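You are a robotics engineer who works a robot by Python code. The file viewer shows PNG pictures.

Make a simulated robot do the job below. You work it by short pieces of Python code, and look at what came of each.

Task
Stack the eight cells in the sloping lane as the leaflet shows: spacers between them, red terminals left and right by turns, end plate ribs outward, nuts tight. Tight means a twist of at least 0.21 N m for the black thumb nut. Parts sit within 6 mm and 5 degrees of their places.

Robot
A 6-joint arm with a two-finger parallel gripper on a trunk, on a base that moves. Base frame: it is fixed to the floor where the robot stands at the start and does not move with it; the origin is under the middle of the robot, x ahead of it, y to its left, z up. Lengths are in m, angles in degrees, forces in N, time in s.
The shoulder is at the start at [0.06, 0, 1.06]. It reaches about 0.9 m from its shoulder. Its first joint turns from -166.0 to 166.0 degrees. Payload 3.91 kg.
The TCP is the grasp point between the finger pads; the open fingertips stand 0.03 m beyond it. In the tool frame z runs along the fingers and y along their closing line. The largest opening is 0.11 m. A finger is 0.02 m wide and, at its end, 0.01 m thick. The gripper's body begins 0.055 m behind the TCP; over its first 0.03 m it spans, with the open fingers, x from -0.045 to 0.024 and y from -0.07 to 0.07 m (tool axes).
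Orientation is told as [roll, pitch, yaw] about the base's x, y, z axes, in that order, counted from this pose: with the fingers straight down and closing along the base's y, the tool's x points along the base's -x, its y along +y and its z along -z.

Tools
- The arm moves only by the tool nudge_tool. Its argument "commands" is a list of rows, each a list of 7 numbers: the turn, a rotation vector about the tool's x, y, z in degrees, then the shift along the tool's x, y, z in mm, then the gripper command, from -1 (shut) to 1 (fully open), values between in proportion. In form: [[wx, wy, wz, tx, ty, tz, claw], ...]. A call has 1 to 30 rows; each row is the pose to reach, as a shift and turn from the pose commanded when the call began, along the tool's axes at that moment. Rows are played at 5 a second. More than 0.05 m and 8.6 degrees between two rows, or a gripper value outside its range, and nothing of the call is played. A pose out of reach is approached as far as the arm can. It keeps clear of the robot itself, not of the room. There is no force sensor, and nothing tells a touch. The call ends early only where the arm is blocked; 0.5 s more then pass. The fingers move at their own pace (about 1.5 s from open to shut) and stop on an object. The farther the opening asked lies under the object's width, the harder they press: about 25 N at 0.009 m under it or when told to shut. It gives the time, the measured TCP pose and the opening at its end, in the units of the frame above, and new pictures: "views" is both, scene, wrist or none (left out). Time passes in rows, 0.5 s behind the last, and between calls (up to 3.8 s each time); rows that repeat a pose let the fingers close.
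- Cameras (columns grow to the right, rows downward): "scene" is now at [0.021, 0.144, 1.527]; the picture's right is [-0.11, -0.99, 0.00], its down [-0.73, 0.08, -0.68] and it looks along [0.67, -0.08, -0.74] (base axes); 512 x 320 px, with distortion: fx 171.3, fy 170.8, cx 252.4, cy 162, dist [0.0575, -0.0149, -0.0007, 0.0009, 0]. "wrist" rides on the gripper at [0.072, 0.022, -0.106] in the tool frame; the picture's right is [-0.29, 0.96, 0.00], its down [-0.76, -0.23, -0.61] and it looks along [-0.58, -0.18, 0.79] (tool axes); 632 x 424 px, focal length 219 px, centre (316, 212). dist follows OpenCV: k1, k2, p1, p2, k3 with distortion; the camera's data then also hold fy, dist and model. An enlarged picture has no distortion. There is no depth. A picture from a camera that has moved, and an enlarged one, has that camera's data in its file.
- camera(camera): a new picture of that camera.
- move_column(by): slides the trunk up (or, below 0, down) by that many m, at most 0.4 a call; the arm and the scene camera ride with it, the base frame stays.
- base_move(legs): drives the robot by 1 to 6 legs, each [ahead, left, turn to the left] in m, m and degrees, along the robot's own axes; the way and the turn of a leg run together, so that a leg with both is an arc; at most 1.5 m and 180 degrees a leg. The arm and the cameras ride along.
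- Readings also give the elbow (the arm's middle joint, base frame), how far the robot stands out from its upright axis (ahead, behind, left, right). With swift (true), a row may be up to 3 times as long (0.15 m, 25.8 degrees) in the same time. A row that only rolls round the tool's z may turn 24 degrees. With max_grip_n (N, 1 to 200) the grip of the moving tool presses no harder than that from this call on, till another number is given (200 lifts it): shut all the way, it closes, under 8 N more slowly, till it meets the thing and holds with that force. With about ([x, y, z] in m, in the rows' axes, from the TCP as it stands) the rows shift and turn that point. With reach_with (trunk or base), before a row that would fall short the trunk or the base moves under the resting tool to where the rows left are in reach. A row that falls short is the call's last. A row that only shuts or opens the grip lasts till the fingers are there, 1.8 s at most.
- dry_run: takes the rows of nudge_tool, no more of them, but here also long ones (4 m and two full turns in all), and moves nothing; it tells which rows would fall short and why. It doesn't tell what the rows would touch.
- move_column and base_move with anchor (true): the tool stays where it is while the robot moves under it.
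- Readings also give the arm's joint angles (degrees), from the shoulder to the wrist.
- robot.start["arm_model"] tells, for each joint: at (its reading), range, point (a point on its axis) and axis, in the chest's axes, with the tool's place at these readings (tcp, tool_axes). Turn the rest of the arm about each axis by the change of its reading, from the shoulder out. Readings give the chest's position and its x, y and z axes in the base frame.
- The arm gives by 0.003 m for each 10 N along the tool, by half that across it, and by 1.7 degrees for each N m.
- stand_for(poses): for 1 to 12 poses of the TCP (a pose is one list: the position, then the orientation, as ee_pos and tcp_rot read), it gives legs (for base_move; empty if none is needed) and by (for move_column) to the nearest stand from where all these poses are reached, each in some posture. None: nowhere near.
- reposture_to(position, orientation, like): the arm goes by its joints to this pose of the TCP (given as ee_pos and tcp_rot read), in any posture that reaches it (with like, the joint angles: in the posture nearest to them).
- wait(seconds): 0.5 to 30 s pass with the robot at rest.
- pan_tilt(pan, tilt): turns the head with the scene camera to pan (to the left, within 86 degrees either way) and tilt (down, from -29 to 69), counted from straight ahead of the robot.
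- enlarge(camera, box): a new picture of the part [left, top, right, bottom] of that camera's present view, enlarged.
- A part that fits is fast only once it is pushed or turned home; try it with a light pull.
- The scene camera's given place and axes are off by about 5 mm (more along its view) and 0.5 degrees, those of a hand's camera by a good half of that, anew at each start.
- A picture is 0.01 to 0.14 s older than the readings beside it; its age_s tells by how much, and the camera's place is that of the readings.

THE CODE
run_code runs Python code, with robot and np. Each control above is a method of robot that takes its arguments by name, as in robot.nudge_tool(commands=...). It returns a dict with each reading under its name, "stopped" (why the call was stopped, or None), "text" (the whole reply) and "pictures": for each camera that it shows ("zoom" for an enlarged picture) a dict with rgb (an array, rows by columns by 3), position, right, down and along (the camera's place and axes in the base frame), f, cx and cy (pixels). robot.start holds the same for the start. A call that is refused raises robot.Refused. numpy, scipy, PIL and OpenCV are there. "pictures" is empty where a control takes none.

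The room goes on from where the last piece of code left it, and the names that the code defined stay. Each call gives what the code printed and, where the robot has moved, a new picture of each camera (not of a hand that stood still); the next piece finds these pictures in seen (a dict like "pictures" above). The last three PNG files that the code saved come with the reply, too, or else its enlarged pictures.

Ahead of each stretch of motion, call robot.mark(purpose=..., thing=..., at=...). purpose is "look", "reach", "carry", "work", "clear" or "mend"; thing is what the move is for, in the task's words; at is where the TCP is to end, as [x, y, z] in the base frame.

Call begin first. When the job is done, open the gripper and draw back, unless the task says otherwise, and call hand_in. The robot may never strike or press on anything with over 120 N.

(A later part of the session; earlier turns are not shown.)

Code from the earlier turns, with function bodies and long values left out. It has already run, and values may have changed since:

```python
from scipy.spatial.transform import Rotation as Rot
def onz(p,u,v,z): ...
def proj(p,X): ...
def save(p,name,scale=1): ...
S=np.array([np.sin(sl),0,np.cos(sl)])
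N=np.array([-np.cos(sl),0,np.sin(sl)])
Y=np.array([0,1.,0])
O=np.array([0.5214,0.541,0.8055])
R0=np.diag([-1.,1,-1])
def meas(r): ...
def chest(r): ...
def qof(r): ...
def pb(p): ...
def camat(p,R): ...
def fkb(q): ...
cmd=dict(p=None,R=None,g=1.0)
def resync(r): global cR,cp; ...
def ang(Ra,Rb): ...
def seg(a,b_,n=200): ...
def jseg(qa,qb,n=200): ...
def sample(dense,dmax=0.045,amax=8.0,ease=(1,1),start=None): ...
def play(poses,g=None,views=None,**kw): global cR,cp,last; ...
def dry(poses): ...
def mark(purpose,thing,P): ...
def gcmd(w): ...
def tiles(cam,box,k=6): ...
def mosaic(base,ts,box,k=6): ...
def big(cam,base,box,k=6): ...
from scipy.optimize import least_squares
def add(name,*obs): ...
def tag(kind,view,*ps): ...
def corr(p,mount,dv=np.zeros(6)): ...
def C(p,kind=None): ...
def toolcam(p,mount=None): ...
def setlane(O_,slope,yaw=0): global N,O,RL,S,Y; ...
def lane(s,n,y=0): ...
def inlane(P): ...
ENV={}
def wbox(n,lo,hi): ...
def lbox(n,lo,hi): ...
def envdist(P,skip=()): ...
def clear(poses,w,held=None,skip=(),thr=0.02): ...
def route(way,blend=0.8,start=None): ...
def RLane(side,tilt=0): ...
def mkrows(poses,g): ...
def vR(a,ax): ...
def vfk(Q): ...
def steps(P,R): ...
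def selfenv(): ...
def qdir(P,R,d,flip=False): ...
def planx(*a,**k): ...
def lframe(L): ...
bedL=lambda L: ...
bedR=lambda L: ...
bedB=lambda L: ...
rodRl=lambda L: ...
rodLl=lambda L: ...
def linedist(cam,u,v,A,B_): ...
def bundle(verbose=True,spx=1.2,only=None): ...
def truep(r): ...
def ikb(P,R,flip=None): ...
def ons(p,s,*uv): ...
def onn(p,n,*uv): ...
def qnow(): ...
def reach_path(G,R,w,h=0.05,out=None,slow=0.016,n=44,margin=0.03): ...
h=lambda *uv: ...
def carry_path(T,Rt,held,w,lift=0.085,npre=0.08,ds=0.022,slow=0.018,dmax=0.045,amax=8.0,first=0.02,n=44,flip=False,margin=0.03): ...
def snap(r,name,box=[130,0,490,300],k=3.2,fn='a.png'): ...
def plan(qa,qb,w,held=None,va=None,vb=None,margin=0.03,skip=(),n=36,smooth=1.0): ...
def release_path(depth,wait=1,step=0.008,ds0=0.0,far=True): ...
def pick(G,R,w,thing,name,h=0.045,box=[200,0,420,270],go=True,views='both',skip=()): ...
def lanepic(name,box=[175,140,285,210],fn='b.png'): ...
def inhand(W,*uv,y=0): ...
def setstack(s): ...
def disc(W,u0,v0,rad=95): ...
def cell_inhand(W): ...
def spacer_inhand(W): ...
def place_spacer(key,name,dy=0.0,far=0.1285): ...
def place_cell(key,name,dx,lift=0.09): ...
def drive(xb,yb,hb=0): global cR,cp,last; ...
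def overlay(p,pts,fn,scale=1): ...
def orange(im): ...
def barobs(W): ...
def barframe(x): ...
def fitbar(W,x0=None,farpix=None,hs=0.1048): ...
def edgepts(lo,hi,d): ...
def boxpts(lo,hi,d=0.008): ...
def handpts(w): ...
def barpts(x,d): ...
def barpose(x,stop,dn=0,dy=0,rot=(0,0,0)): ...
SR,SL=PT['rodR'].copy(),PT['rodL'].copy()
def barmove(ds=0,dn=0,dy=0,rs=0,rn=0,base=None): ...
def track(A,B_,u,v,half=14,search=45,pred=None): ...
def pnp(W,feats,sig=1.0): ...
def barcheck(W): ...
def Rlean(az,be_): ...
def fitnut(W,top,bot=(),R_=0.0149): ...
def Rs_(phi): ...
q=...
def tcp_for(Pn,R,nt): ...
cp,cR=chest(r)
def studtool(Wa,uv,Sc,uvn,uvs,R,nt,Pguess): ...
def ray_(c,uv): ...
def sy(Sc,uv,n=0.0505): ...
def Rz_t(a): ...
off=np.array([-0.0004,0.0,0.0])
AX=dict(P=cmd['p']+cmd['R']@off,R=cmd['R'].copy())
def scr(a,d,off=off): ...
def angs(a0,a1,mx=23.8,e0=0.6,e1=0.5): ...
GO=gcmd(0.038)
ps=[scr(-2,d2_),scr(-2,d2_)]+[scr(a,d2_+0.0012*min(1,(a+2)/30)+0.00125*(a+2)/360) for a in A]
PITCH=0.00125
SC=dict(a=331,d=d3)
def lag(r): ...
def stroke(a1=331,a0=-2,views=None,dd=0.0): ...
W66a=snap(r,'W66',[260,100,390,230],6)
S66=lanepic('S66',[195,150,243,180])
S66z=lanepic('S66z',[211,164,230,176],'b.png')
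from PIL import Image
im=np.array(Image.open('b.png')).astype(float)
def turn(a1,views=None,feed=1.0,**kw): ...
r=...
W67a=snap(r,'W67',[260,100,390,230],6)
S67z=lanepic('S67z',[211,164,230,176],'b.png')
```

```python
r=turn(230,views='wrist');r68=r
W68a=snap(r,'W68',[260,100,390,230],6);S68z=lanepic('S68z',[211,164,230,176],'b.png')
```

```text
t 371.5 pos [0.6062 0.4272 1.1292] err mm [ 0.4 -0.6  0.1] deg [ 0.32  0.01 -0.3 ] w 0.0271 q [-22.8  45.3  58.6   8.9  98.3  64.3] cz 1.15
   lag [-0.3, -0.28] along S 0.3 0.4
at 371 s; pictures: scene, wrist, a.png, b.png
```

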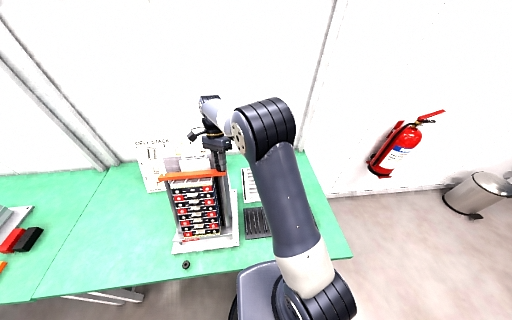

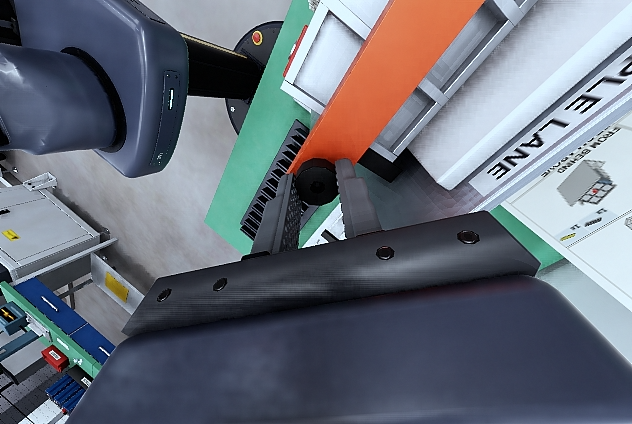

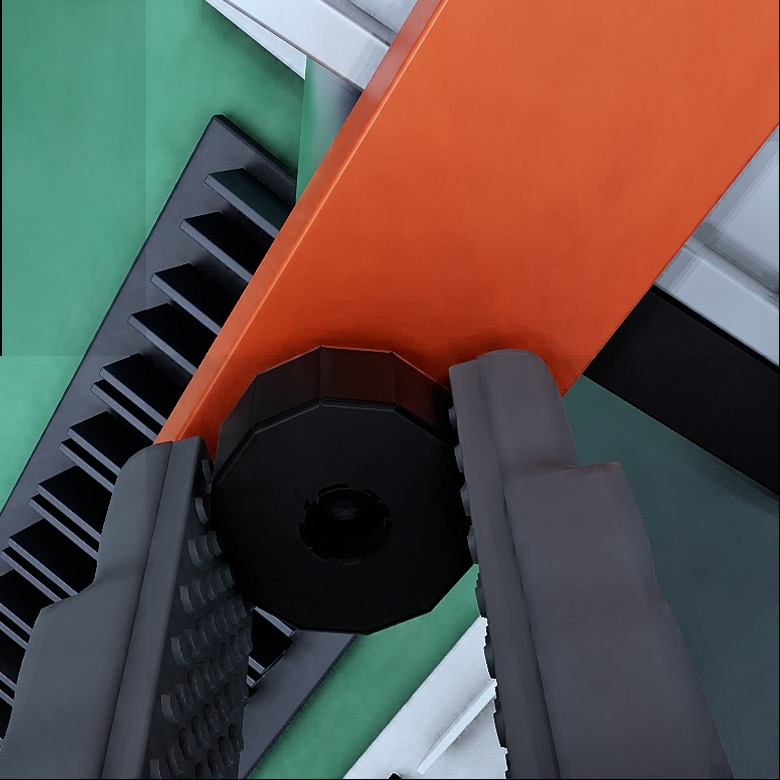

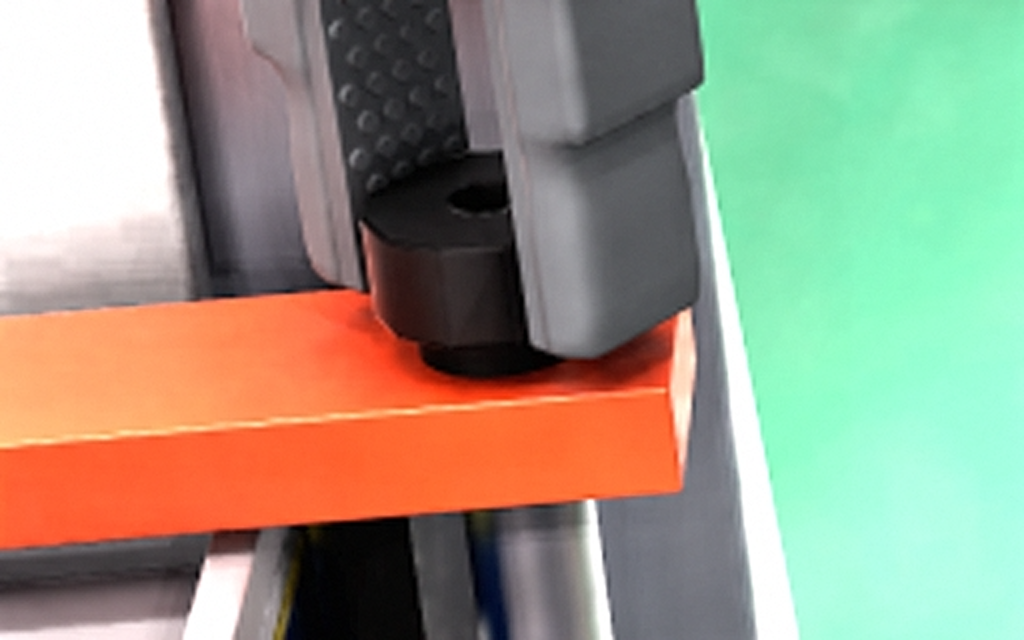

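```python
x8=fitnut(W68a,[(0,321,398),(1,393,402),(4,470,565),(5,430,613),(6,368,633),(7,302,630),(10,212,486),(11,254,426)],[(0,321,347),(1,392,352),(-1,257,375)])
x7=fitnut(W67a,[(0,353,417),(1,426,432),(4,470,595),(5,419,638),(6,355,652),(7,289,638),(10,225,490),(11,282,433)],[(0,352,366),(1,421,381),(-1,283,384)])
x6=fitnut(W66a,[(0,339,419),(1,414,429),(4,470,586),(5,424,630),(6,361,648),(7,296,639),(10,223,490),(11,271,440)],[(0,339,362),(1,409,373),(-1,273,385)])
def edge_v(img,u,v0,v1,ch=None):
    col=img[v0:v1,u-2:u+3].astype(float).mean(1);col=col.sum(1) if ch is None else col[:,ch]
    g=np.abs(np.diff(col));k=g.argmax();w=g[max(0,k-3):k+4];return v0+0.5+(np.arange(max(0,k-3),max(0,k-3)+len(w))*w).sum()/w.sum()
for nm,Sx,du in (('66',S66z,0),('67',S67z,-3),('68',S68z,-4)):
    im=Sx['rgb']
    print(nm,'collar',[round(edge_v(im,u+du,178,196,0),2) for u in (252,258,264)],'bar bottom',[round(edge_v(im,u+du,248,268,0),2) for u in (170,190,200)],'bar back',[round(edge_v(im,u+du,140,165,1),2) for u in (30,50,70)])
out=np.concatenate([Sx['rgb'][60:220,190:370] for Sx in (S66z,S67z,S68z)],1).astype(float)
Image.fromarray((255*(out/255)**0.5).astype(np.uint8)).resize((1620,480),Image.BICUBIC).save('b.png')
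out=np.concatenate([Wx['rgb'][440:620,260:440] for Wx in (W66a,W67a,W68a)],1).astype(float)
Image.fromarray((255*np.clip(out/90,0,1)**0.6).astype(np.uint8)).resize((1620,540),Image.BICUBIC).save('a.png')
```

```text
nut top mm [ 1.52  0.22 17.04] phase 6.3 tilt [ 0.24 -0.59] res 3.6
nut top mm [-0.71  0.53 16.53] phase 15.6 tilt [ 0.36 -0.06] res 5.9
nut top mm [-0.85  0.19 17.38] phase 11.7 tilt [-0.01  1.25] res 1.5
66 collar [np.float64(193.21), np.float64(185.75), np.float64(190.75)] bar bottom [np.float64(259.26), np.float64(257.55), np.float64(256.56)] bar back [np.float64(154.41), np.float64(152.46), np.float64(150.68)]
67 collar [np.float64(187.39), np.float64(186.5), np.float64(185.52)] bar bottom [np.float64(259.27), np.float64(257.53), np.float64(256.47)] bar back [np.float64(154.43), np.float64(152.35), np.float64(150.5)]
68 collar [np.float64(192.52), np.float64(192.24), np.float64(192.27)] bar bottom [np.float64(260.42), np.float64(258.81), np.float64(257.92)] bar back [np.float64(155.68), np.float64(154.65), np.float64(152.33)]
at 371 s; pictures: b.png, a.png
```

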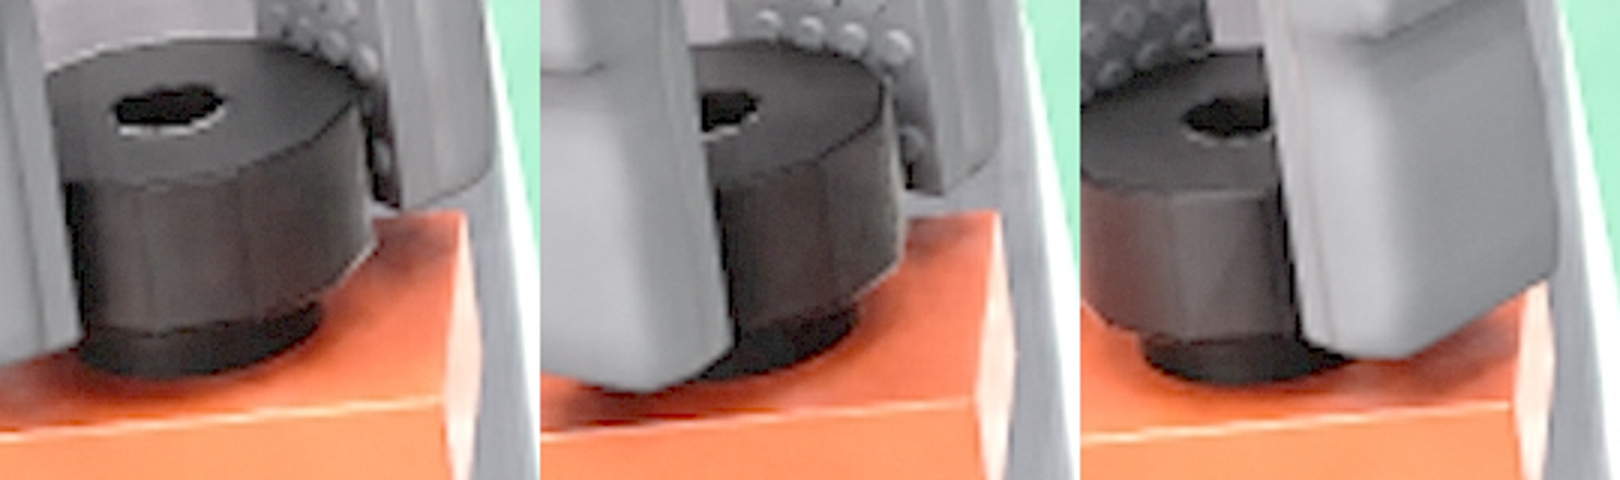

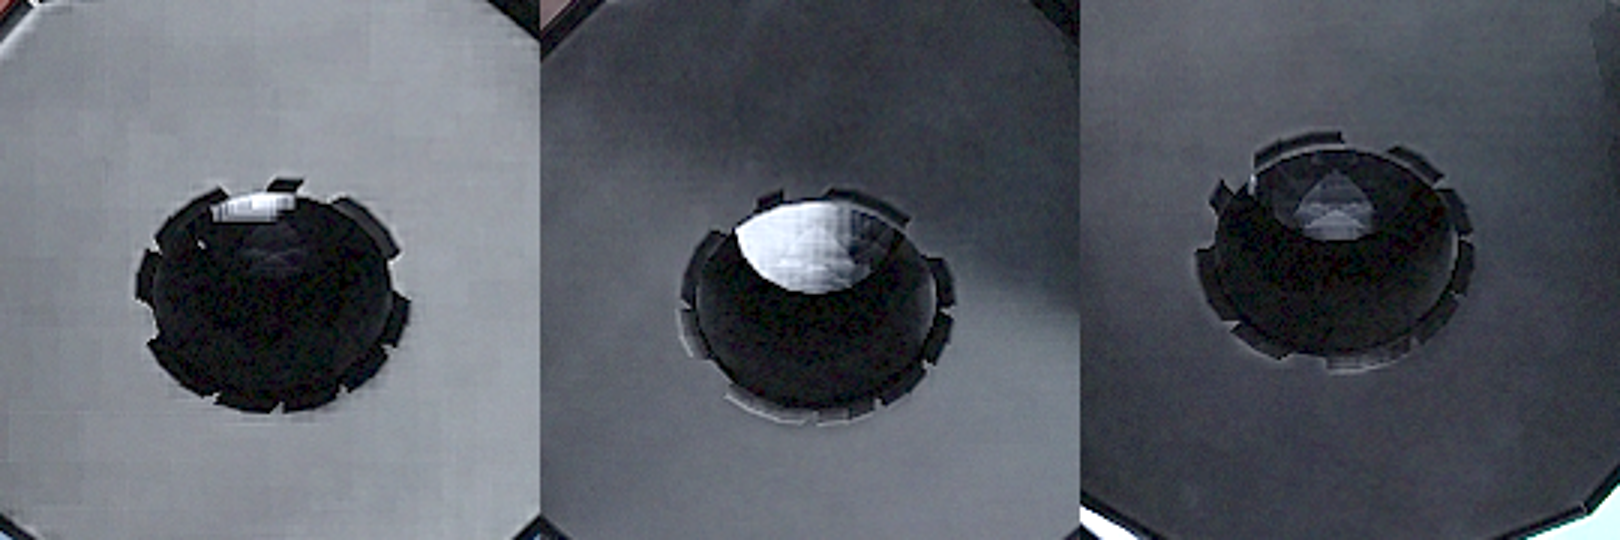

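```python
import cv2
def rolldiff(Wa,Wb,box=None):
    """rotation (tool frame, deg) of the hand from picture a to b, from far background features"""
    A_=cv2.cvtColor(Wa['rgb'],cv2.COLOR_RGB2GRAY);B_=cv2.cvtColor(Wb['rgb'],cv2.COLOR_RGB2GRAY)
    m=np.full(A_.shape,255,np.uint8)
    cv2.fillPoly(m,[np.array([[50,424],[110,325],[145,268],[235,245],[255,160],[375,140],[400,215],[495,200],[550,262],[632,360],[632,424]])],0)
    p0=cv2.goodFeaturesToTrack(A_,500,0.02,6,mask=m)
    p1,st_,_=cv2.calcOpticalFlowPyrLK(A_,B_,p0,None,winSize=(15,15),maxLevel=3)
    ok=st_.ravel()==1;p0=p0[ok,0];p1=p1[ok,0]
    tc=toolcam(Wa)
    d0=np.array([ray_(tc,u)[1] for u in p0]);d1=np.array([ray_(tc,u)[1] for u in p1]);o=tc['position']
    # rough depths: lane and bar 0.2 m, bench 0.55 m, room 1.5 m
    cw=C(Wa);dep=[]
    for u in p0:
        oo,dd=ray_(cw,u);ts=np.arange(0.12,2.5,0.01);Pp=oo+ts[:,None]*dd
        L=np.stack([(Pp-O)@S,(Pp-O)@N,(Pp-O)@Y],1)
        hit=((L[:,0]<0.285)&(L[:,0]>0)&(L[:,1]>-0.03)&(L[:,1]<0.1)&(abs(L[:,2])<0.125))|((L[:,0]<0.34)&(L[:,0]>0)&(L[:,1]>-0.03)&(L[:,1]<0)&(abs(L[:,2])<0.125))|((Pp[:,2]<0.762)&(Pp[:,2]>0.7)&(Pp[:,0]>0.319)&(Pp[:,1]>-0.11))|(Pp[:,2]<0)|(Pp[:,0]>1.01)|((np.hypot(Pp[:,0]-cp[0],Pp[:,1]-cp[1])<0.18)&(Pp[:,2]<1.2))
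        dep.append(ts[hit.argmax()] if hit.any() else 2.5)
    X=o+d0*np.array(dep)[:,None]
    def res(x):
        Xb=(X-x[3:])@Rot.from_rotvec(x[:3]).as_matrix()-o
        return ((Xb/np.linalg.norm(Xb,axis=1)[:,None]-d1)*219).ravel()
    s=least_squares(res,np.zeros(6),loss='soft_l1',f_scale=0.2,x_scale=0.001)
    print('n',len(p0),'rot deg',np.degrees(s.x[:3]).round(3),'shift mm',(s.x[3:]*1000).round(2),'rms',np.median(np.abs(s.fun)).round(3));return np.degrees(s.x[2])
W68=r68['pictures']['wrist']
W68n=robot.camera(camera='wrist')['pictures']['wrist']
rolldiff(W68,W68n)
r=play([scr(SC['a'],SC['d'])],GO,views='wrist');r69=r
print(lag(r));rolldiff(W68,r['pictures']['wrist'])
W69a=snap(r,'W69',[260,100,390,230],6)
```

```text
n 318 rot deg [ 0.002  0.003 -0.   ] shift mm [-0.01  0.01  0.02] rms 0.021
t 372.0 pos [0.6057 0.4297 1.1294] err mm [-0.1  1.9  0.3] deg [ 0.29 -0.06 -0.18] w 0.0382 q [-22.9  45.4  58.4   8.9  98.4  64.6] cz 1.15
[-0.18, -0.09]
n 318 rot deg [0.106 0.011 0.136] shift mm [ 0.97  0.81 -0.17] rms 0.096
at 372 s; pictures: scene, wrist, a.png
```

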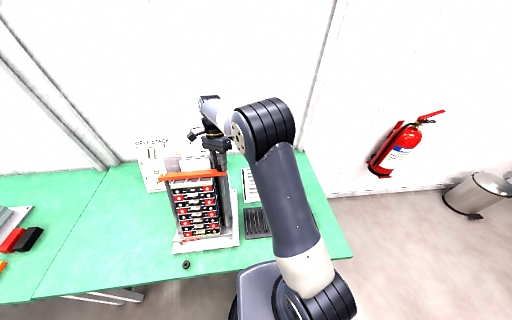

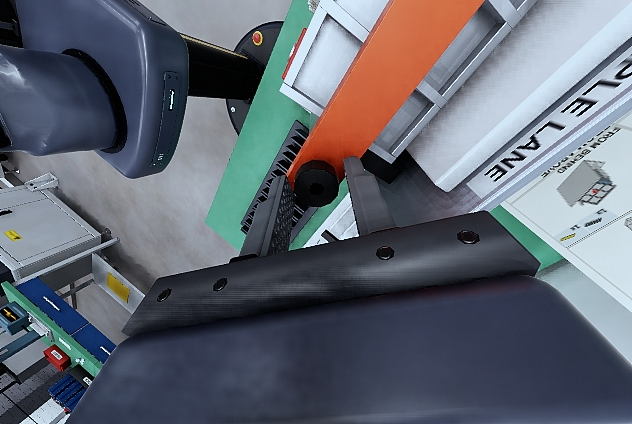

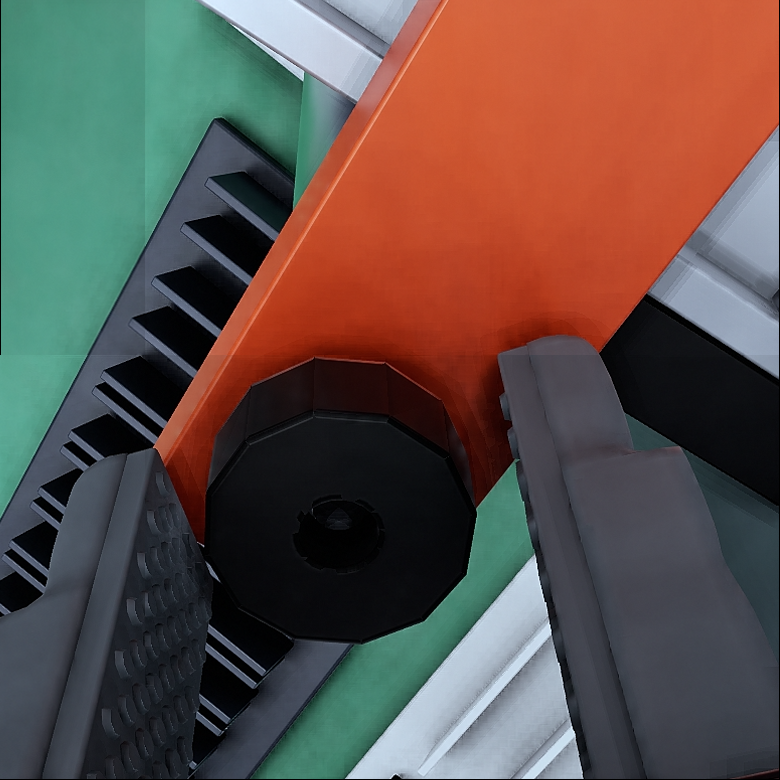

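```python
x9=fitnut(W69a,[(0,314,410),(1,388,415),(2,447,450),(3,475,510),(4,467,574),(5,424,622),(6,362,643),(7,296,639),(8,239,608),(9,206,556),(10,206,496),(11,247,438)],[(0,314,357),(1,386,363),(-1,252,386)])
W69=r69['pictures']['wrist']
# centre the axis on the nut (camera bias about -0.3, +0.3 mm)
dl=np.array([x9[0]+0.0003,x9[1]-0.0003,0])
AX['P']=AX['P']+cmd['R']@(dl-off);off[:]=0
print(dl*1000)
a=SC['a']-(15-np.degrees(x9[3]));d=SC['d']+0.001
r=play([scr(a,d),scr(a,d),scr(a,d)],[GO,-1,-1],views='wrist',max_grip_n=200);rA=r;WA=r['pictures']['wrist'];print(lag(r))
WAa=snap(r,'W70',[260,100,390,230],6,fn='c.png')
print('cmd',a-SC['a']);rolldiff(W69,WA)
SC['a'],SC['d']=a,d
r=play([scr(a+2,d),scr(a+4,d)],-1,views='wrist');rB=r;WB=r['pictures']['wrist'];print(lag(r));SC['a']=a+4
print('cmd 4');rolldiff(WA,WB)
WBa=snap(r,'W71',[260,100,390,230],6)
```

```text
nut top mm [ 0.62 -0.7  16.83] phase 6.0 tilt [ 0.39 -0.68] res 3.0
[ 0.9237 -1.0007  0.    ]
t 372.9 pos [0.604  0.4285 1.1284] err mm [-0.2  0.8 -0.3] deg [ 0.16 -0.25 -0.  ] w 0.0279 q [-23.   44.9  59.2   8.9  97.7  55.7] cz 1.15
[-0.0, -0.05]
cmd -8.973399805034745
n 249 rot deg [-0.108 -4.43  -4.602] shift mm [ 6.92 -3.34 -2.82] rms 5.286
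t 373.6 pos [0.6036 0.4289 1.1286] err mm [-0.5  1.2 -0.1] deg [ 0.37  0.07 -0.28] w 0.0276 q [-23.   45.1  59.1   9.   98.   59.5] cz 1.15
[-0.28, -0.25]
cmd 4
n 249 rot deg [0.076 0.188 3.505] shift mm [ 0.96 -0.86 -0.69] rms 0.296
at 374 s; pictures: scene, wrist, c.png, a.png
```

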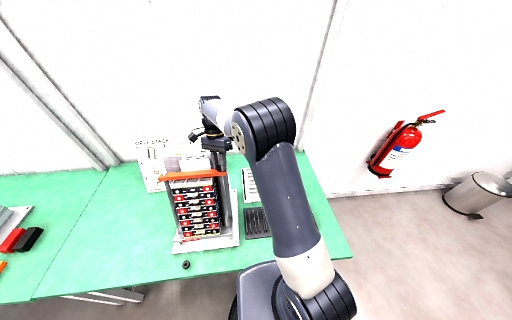

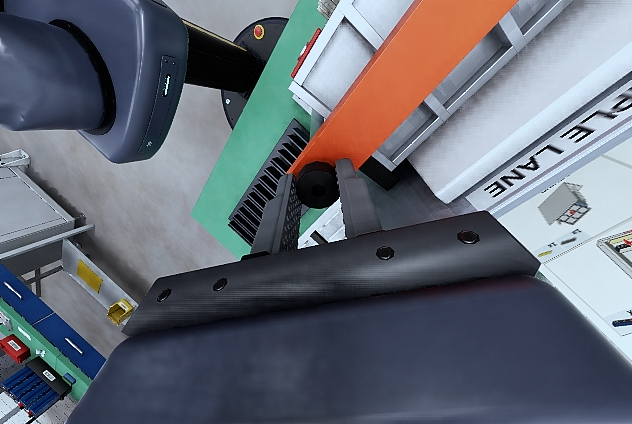

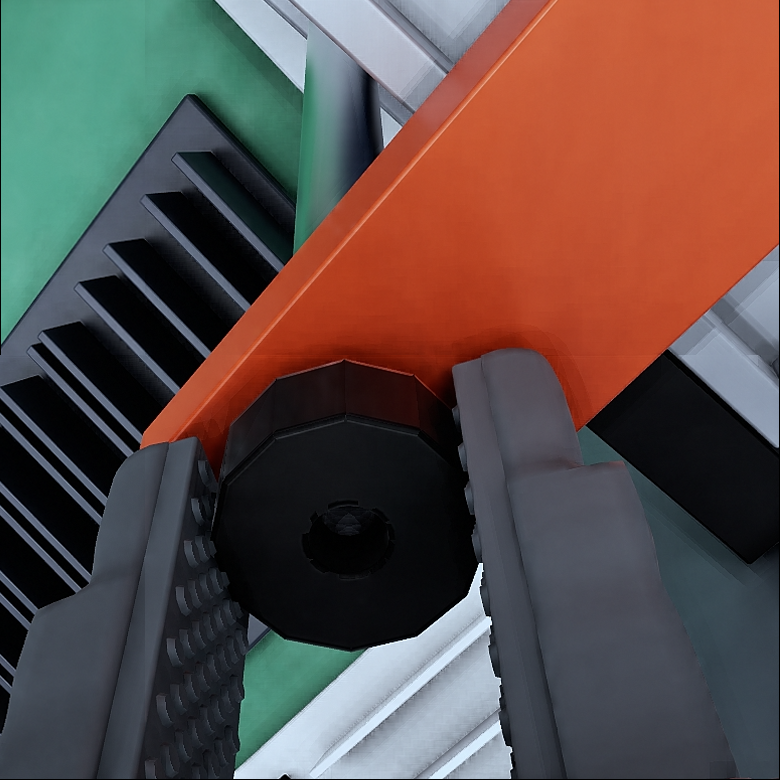

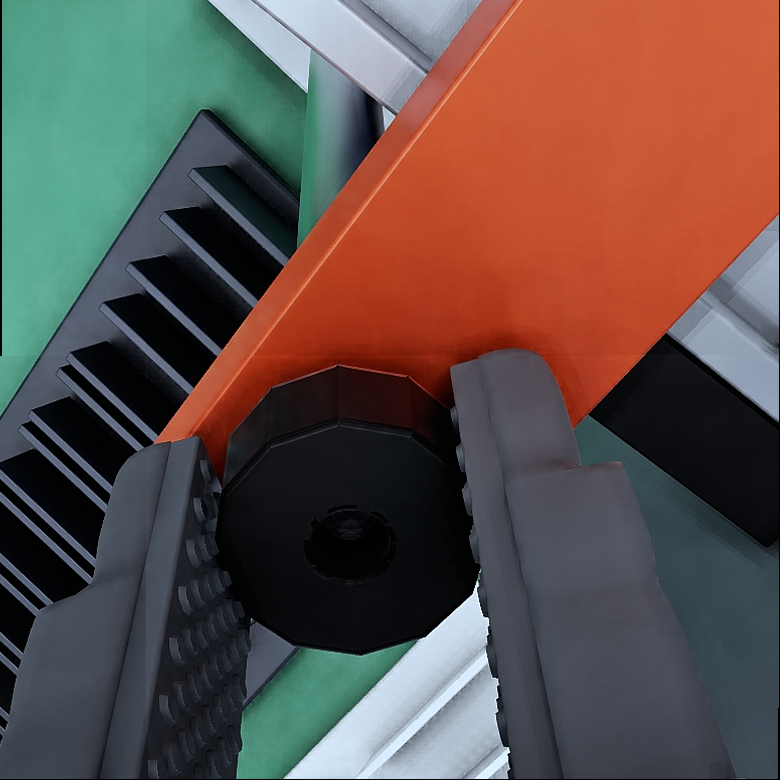

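```python
def depths(W,p0):
    cw=C(W);dep=[]
    for u in p0:
        oo,dd=ray_(cw,u);ts=np.arange(0.12,2.5,0.003);Pp=oo+ts[:,None]*dd
        L=np.stack([(Pp-O)@S,(Pp-O)@N,(Pp-O)@Y],1)
        hit=((L[:,0]<0.272)&(L[:,0]>0)&(L[:,1]>-0.03)&(L[:,1]<0.1)&(abs(L[:,2])<0.076))|((L[:,0]<0.286)&(L[:,0]>0.27)&(L[:,1]>0.03)&(L[:,1]<0.07)&(abs(L[:,2])<0.127))|((L[:,0]<0.342)&(L[:,0]>0)&(L[:,1]>-0.03)&(L[:,1]<-0.012)&(abs(L[:,2])<0.127))|((Pp[:,2]<0.77)&(Pp[:,2]>0.7)&(Pp[:,0]>0.315)&(Pp[:,1]>-0.115))|(Pp[:,2]<0)|(Pp[:,0]>1.01)|((np.hypot(Pp[:,0]-cp[0],Pp[:,1]-cp[1])<0.18)&(Pp[:,2]<1.2))
        dep.append(ts[hit.argmax()] if hit.any() else 2.5)
    return np.array(dep)
def rolldiff(Wa,Wb,a0=0.0):
    A_=cv2.cvtColor(Wa['rgb'],cv2.COLOR_RGB2GRAY);B_=cv2.cvtColor(Wb['rgb'],cv2.COLOR_RGB2GRAY)
    m=np.full(A_.shape,255,np.uint8)
    cv2.fillPoly(m,[np.array([[40,424],[100,325],[135,258],[230,240],[250,160],[380,135],[405,205],[500,190],[560,255],[632,350],[632,424]])],0)
    tc=toolcam(Wa);o=tc['position'];M=np.stack([tc['right'],tc['down'],tc['along']],1)
    def pj(X): c=(X-o)@M;return np.stack([tc['cx']+tc['f']*c[:,0]/c[:,2],tc['cy']+tc['f']*c[:,1]/c[:,2]],1)
    p0=cv2.goodFeaturesToTrack(A_,600,0.01,6,mask=m)[:,0];dep=depths(Wa,p0)
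    X=o+np.array([ray_(tc,u)[1] for u in p0])*dep[:,None]
    mv=lambda x,X: (X-x[3:])@Rot.from_rotvec(x[:3]).as_matrix()
    x=np.r_[0,0,np.radians(a0),0,0,0];keep=[];P1=[]
    for i,(u,Xi) in enumerate(zip(p0,X)):
        d_=np.array([ray_(tc,u+e_)[1] for e_ in ([0,0],[5,0],[0,5])]);v=pj(mv(x,o+d_*dep[i]));J=(v[1:]-v[0]).T/5
        if not(15<v[0,0]<617 and 15<v[0,1]<409 and 12<u[0]<620 and 12<u[1]<412) or m[int(v[0,1]),int(v[0,0])]==0: continue
        T=cv2.getRectSubPix(A_,(15,15),tuple(map(float,u)),patchType=cv2.CV_32F)
        Wm=np.c_[J,v[0]-J@[12,12]];Pb=cv2.warpAffine(B_.astype(np.float32),Wm,(25,25),flags=cv2.INTER_CUBIC|cv2.WARP_INVERSE_MAP)
        c=cv2.matchTemplate(Pb,T,cv2.TM_CCOEFF_NORMED);j,k=np.unravel_index(c.argmax(),c.shape)
        if c.max()<0.85 or not(0<j<10 and 0<k<10): continue
        try: _,wm=cv2.findTransformECC(T,Pb,np.array([[1,0,k],[0,1,j]],np.float32),cv2.MOTION_TRANSLATION,(3,30,1e-5),None,1)
        except cv2.error: continue
        keep.append(i);P1.append(v[0]+J@(wm[:,2]-5))
    P1=np.array(P1);X=X[keep]
    s=least_squares(lambda x:(pj(mv(x,X))-P1).ravel(),x,loss='cauchy',f_scale=0.2,x_scale=0.001)
    print('n',len(X),'rot deg',np.degrees(s.x[:3]).round(3),'shift mm',(s.x[3:]*1000).round(2),'med',np.median(np.abs(s.fun)).round(3));return np.degrees(s.x[2])
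rolldiff(W68,W69,0);rolldiff(W69,WA,-8.97);rolldiff(WA,WB,4);rolldiff(W69,WB,-4.97)
WB2=robot.camera(camera='wrist')['pictures']['wrist'];rolldiff(WB,WB2,0)
for W_ in (W68,W69,WA,WB): print(W_.get('age_s'))
xa=fitnut(WAa,[(0,345,414),(1,420,427),(5,417,637),(6,353,651),(7,286,638),(10,221,485),(11,273,433)],[(0,345,360),(1,415,375),(-1,277,379)])
xb=fitnut(WBa,[(0,338,420),(1,413,430),(5,424,637),(6,361,655),(7,294,647),(10,219,497),(11,268,441)],[(0,338,365),(1,408,377),(-1,271,387)])
```

```text
n 306 rot deg [0.142 0.08  0.164] shift mm [0.01 0.62 0.41] med 0.431
n 137 rot deg [-0.251 -0.171 -8.895] shift mm [ 0.07 -0.72  1.54] med 0.454
n 174 rot deg [0.12  0.239 3.581] shift mm [ 0.55 -0.04 -0.13] med 0.247
n 185 rot deg [-0.117  0.066 -5.301] shift mm [ 0.56 -0.89  1.57] med 0.268
n 316 rot deg [ 0. -0. -0.] shift mm [ 0. -0.  0.] med 0.007
0.028
0.045
0.045
0.046
nut top mm [ 0.63  0.38 14.96] phase 14.7 tilt [-0.14  0.11] res 2.6
nut top mm [ 0.15  0.34 14.74] phase 11.6 tilt [0.22 0.24] res 2.9
at 374 s; pictures: none, as the robot has not moved
```

```python
a,d=SC['a'],SC['d']
r=play([scr(a+3,d),scr(a+6,d)],-1,views='wrist');rC=r;WC=r['pictures']['wrist'];print(lag(r));SC['a']=a+6
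print('cmd 6');rolldiff(WB,WC,6);print('cmd 1.03');rolldiff(W69,WC,1.03)
WCa=snap(r,'W72',[260,100,390,230],6)
```

```text
t 374.4 pos [0.6039 0.4289 1.1285] err mm [-0.3  1.2 -0.2] deg [ 0.3   0.11 -0.96] w 0.0275 q [-23.   45.1  59.1   9.   98.   64.8] cz 1.15
[-0.96, -0.95]
cmd 6
n 184 rot deg [-0.012  0.017  5.461] shift mm [-0.08  0.02 -0.19] med 0.348
cmd 1.03
n 171 rot deg [-0.116  0.081  0.217] shift mm [ 0.53 -0.93  1.53] med 0.137
at 374 s; pictures: scene, wrist, a.png
```

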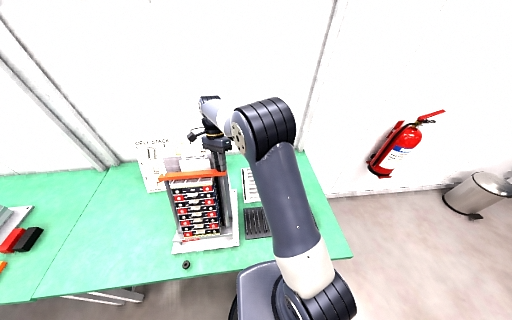

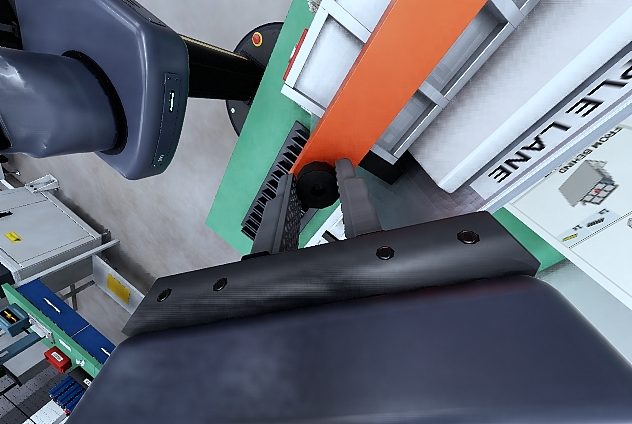

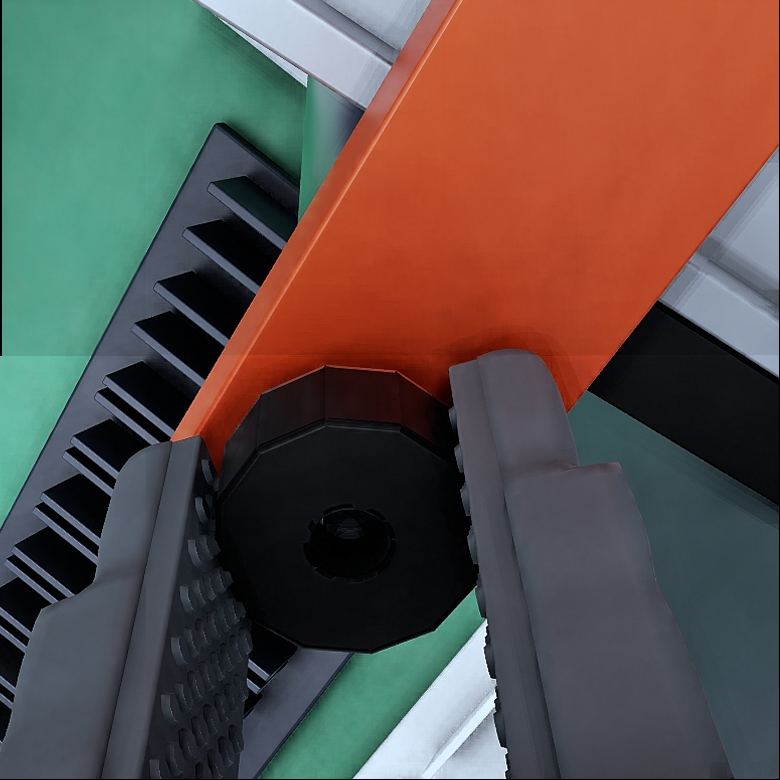

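```python
xc=fitnut(WCa,[(0,325,420),(1,401,425),(5,434,632),(6,373,652),(7,304,649),(10,218,512),(11,258,447)],[(0,325,365),(1,396,371),(-1,260,394)])
Sa=lanepic('S72',[140,150,260,275],'b.png')
Sn=lanepic('S72n',[170,255,202,275],'c.png')
cpk=cp.copy();cRk=cR.copy();ENVk=dict(ENV)
PN=np.array([0.3597,0.612,0.7795])
for xs,ys in ((0.115,0.21),(0.115,0.30),(0.115,0.34),(0.115,0.38),(0.115,0.42),(0.115,0.46),(0.09,0.42),(0.09,0.5)):
    cp=np.array([xs,ys,cpk[2]])
    print(xs,ys,[None if (q:=ikb(SL+S*ds,Rs_(0))) is None else q.round(0) for ds in (0.0727,0.022)],ikb(PN+[0,0,0.0177],Rlean(0,0)))
cp=cpk.copy()
```

```text
nut top mm [ 0.23  0.43 14.65] phase 6.5 tilt [0.96 0.71] res 7.0
0.115 0.21 [None, array([-40.,  70.,  13.,  17., 115., -45.])] [-65.3     67.2144  87.1007  -0.0721  25.613   65.3775]
0.115 0.3 [array([-32.,  58.,  27.,  14., 114., -54.]), array([-33.,  55.,  40.,  13., 104., -55.])] [-59.352   63.9983 102.5914  -0.102   13.3355  59.4638]
0.115 0.34 [array([-29.,  53.,  36.,  12., 111., -58.]), array([-30.,  51.,  48.,  12., 102., -59.])] [-55.7996  63.4339 108.6073  -0.1374   7.8827  55.9483]
0.115 0.38 [array([-26.,  50.,  43.,  11., 109., -62.]), array([-27.,  48.,  54.,  11., 100., -63.])] [-51.4555  63.4284 114.0869  -0.3099   2.4074  51.7777]
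0.115 0.42 [array([-22.,  47.,  48.,   9., 107., -67.]), array([-23.,  45.,  58.,   9.,  98., -67.])] [ -46.0926   63.982   118.9842 -179.8921    3.0444 -134.0025]
0.115 0.46 [array([-18.,  44.,  53.,   8., 106., -71.]), array([-19.,  43.,  62.,   8.,  97., -71.])] [ -39.44     65.0398  123.2186  179.9767    8.3367 -140.5244]
0.09 0.42 [array([-21.,  51.,  40.,   9., 111., -67.]), array([-22.,  49.,  52.,   9., 101., -68.])] [-42.4622  63.5814 116.0997  -0.1819   0.2404  42.6567]
0.09 0.5 [array([-14.,  47.,  49.,   6., 108., -75.]), array([-14.,  45.,  59.,   6.,  99., -76.])] [ -28.1026   65.116   123.4413  179.8753    8.6335 -151.7615]
at 374 s; pictures: b.png, c.png
```

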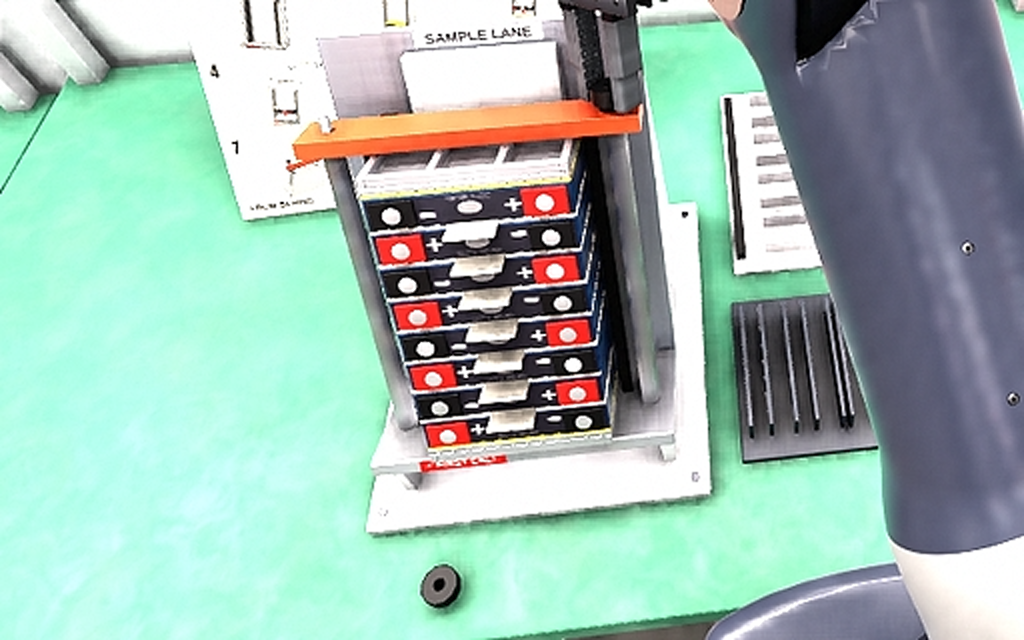

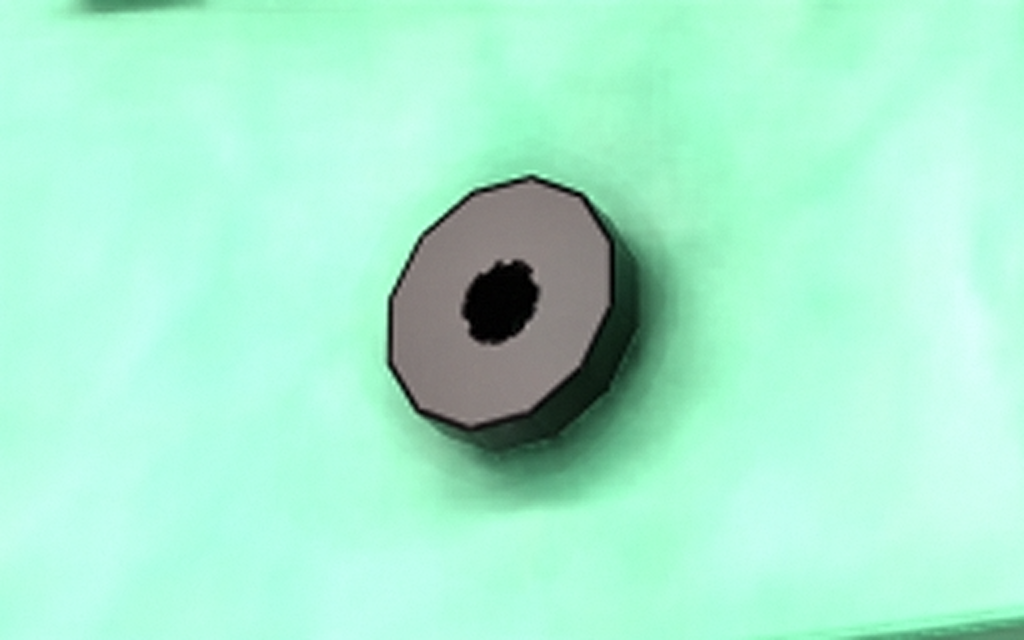

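```python
cs=[(531,176),(581,194),(611,243),(610,306),(580,367),(530,412),(471,428),(419,411),(389,361),(390,297),(422,237),(473,192)]
Pc=np.array([np.ravel(onz(Sn,0.7795,*h(u))) for u in cs]);cen=Pc.mean(0)
print(cen,np.linalg.norm(Pc-cen,axis=1).mean(),(np.degrees(np.arctan2(*(Pc-cen)[:,1::-1].T))%30).round(1))
a,d=SC['a'],SC['d']
G1=gcmd(0.046)
P0,R0=scr(a,d)
ps=[(P0,R0),scr(a,d-0.012),scr(a-4,d-0.032),scr(a-8,d-0.045)]
print(dry(ps),clear(ps,0.046,thr=0.02,skip=('rodR','studR')))
mark('clear','thumb nut',ps[-1][0])
r=play(ps,G1)
mark('reach','thumb nut',PN+[0,0,0.0165])
r=drive(0.115,0.34)
Sd=lanepic('S73',[170,150,290,275],'b.png')
```

```text
Traceback (most recent call last):
  File "code136", line 2, in <module>
    Pc=np.array([np.ravel(onz(Sn,0.7795,*h(u))) for u in cs]);cen=Pc.mean(0)
                          ~~~^^^^^^^^^^^^^^^^^
TypeError: onz() missing 1 required positional argument: 'z'
at 374 s; pictures: none, as the robot has not moved
```

```python
def onzz(Sc,uv,z):
    o,d=ray_(C(Sc),np.ravel(h(uv)));return o+d*(z-o[2])/d[2]
Pc=np.array([onzz(Sn,u,0.7795) for u in cs]);cen=Pc.mean(0)
print(cen,np.linalg.norm(Pc-cen,axis=1).mean(),(np.degrees(np.arctan2(Pc[:,1]-cen[1],Pc[:,0]-cen[0]))%30).round(1))
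a,d=SC['a'],SC['d']
G1=gcmd(0.046)
P0,R0=scr(a,d)
ps=[(P0,R0),scr(a,d-0.012),scr(a-4,d-0.032),scr(a-8,d-0.045)]
print(dry(ps),clear(ps,0.046,thr=0.02,skip=('rodR','studR')))
mark('clear','thumb nut',ps[-1][0])
r=play(ps,G1)
mark('reach','thumb nut',PN+[0,0,0.0165])
r=drive(0.115,0.34)
Sd=lanepic('S73',[170,150,290,275],'b.png')
```

```text
[0.3595 0.6126 0.7795] 0.014661241979163254 [22.5 22.9 21.3 21.2 21.7 22.5 23.  23.1 21.7 21.5 22.2 22.1]
every row is in reach {'fing:bar': (np.float64(4.9), 0)}
t 375.8 pos [0.6231 0.4286 1.1687] err mm [ 0.8  0.9 -1.2] deg [ 9.4  22.51 42.6 ] w 0.046 q [-22.2  46.1  50.    9.1 106.1  58.2] cz 1.15
None 377.3 chest [0.1145 0.3409 1.1489] 0.03 [0.1189 0.3422 0.    ]
[0.6208 0.5564 1.1688] [0.6209 0.5568 1.169 ] [0.6212 0.5571 1.1693] 49.18675723956218 0.3431021386651203
at 377 s; pictures: scene, wrist, b.png
```

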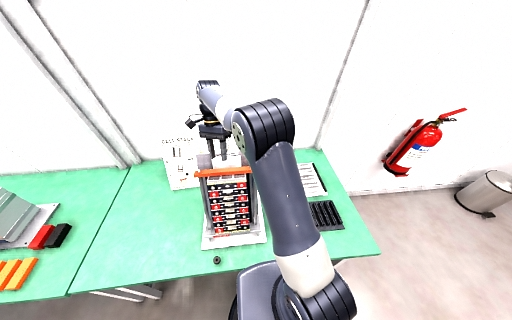

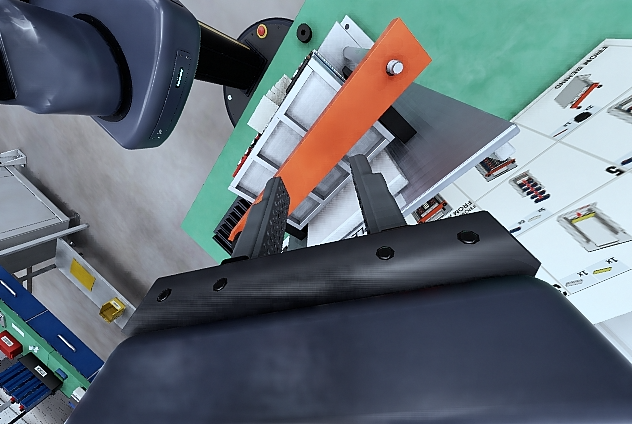

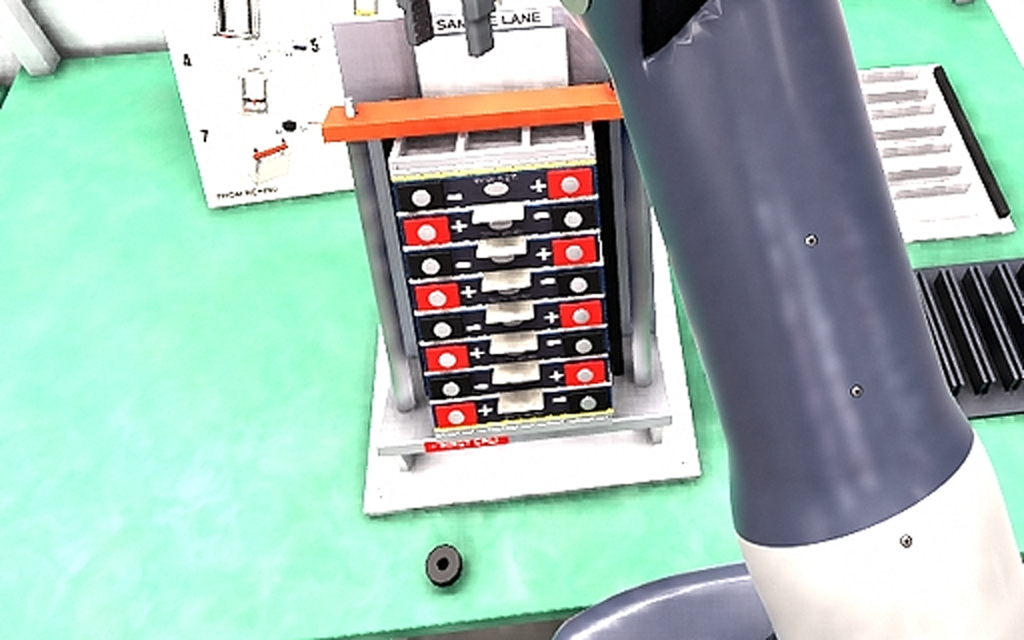

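```python
R0=np.diag([-1.,1,-1])
print(ang(meas(r)[1],cmd['R']))
import dis,types
mine={'e','A','a','d','o','R','R2','off','st','nt','cs','Pc','P0','P1','P2','held','im','out','G1','GO','WA','WB','WC','Sa','Sn','Sd','dl','d0','d1','d2','d3','p','p2','q','t','v','lo','hi','k','Ra','Rc','Rh','Ph','PN','AX','SC','turn','lag','stroke','sy','scr','angs','depths','cen','RR','nm','x2','x3','x4','x6','x7','x8','x9','xa','xb','xc','ps','dense','qa','qb','R0','dP','P','cp0','cmd0','phi','ds','fn','i','u','du','Sx','Wp','uv','dz','dn','xs','ys','W_'}
def gl(co):
    s={i.argval for i in dis.get_instructions(co) if i.opname in('LOAD_GLOBAL',)}
    for c in co.co_consts:
        if isinstance(c,types.CodeType): s|=gl(c)
    return s
for n_,f_ in list(globals().items()):
    if isinstance(f_,types.FunctionType) and f_.__code__.co_filename.startswith('code'):
        s_=gl(f_.__code__)&mine
        if s_: print(n_,s_)
```

```text
0.3783241943522377
Rof {'R0'}
barmove {'o'}
barcheck {'o'}
scr {'AX'}
stroke {'scr', 'GO', 'lag', 'angs', 'SC'}
turn {'angs', 'SC', 'lag', 'scr'}
rolldiff {'depths'}
at 377 s; pictures: none, as the robot has not moved
```

```python
ENV['trunk']=('w',cp+[-0.2,-0.19,-0.59],cp+[0.18,0.19,-0.165]);ENV['shoulder']=('w',cp+[-0.04,-0.1,-0.17],cp+[0.16,0.1,0.08]);ENV['head']=('w',cp+[-0.12,0.06,0.44],cp+[0.06,0.22,0.56])
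lbox('nutR',[0.286,0.035,-0.12],[0.306,0.066,-0.089])
Sn2=lanepic('S73n',[201,250,233,270],'c.png')
Ss2=lanepic('S73s',[183,162,215,182],'b.png')
W73=robot.camera(camera='wrist')['pictures']['wrist'];tag('w','W73',W73)
W73a=big('wrist',W73,[290,10,440,100],6);tag('w','W73',W73a);save(W73a,'a.png')
print(proj(C(W73a),SL),proj(C(W73a),PN))
Rn=Rlean(7,0)
for dz in (0.12,0.08,0.05,0.0165): print(ikb(PN+[0,0,dz],Rn))
```

```text
[[645.0944 358.2621]] [[ 78.9453 139.0529]]
[-55.6359  44.6314 114.0857  -0.0251  21.1963  48.6847]
[-55.6349  51.9374 112.6549  -0.0343  15.3211  48.6934]
[-55.6341  57.4104 111.0262  -0.0456  11.4768  48.7041]
[-55.6333  63.4422 108.6753  -0.0669   7.796   48.7249]
at 377 s; pictures: c.png, b.png, a.png
```

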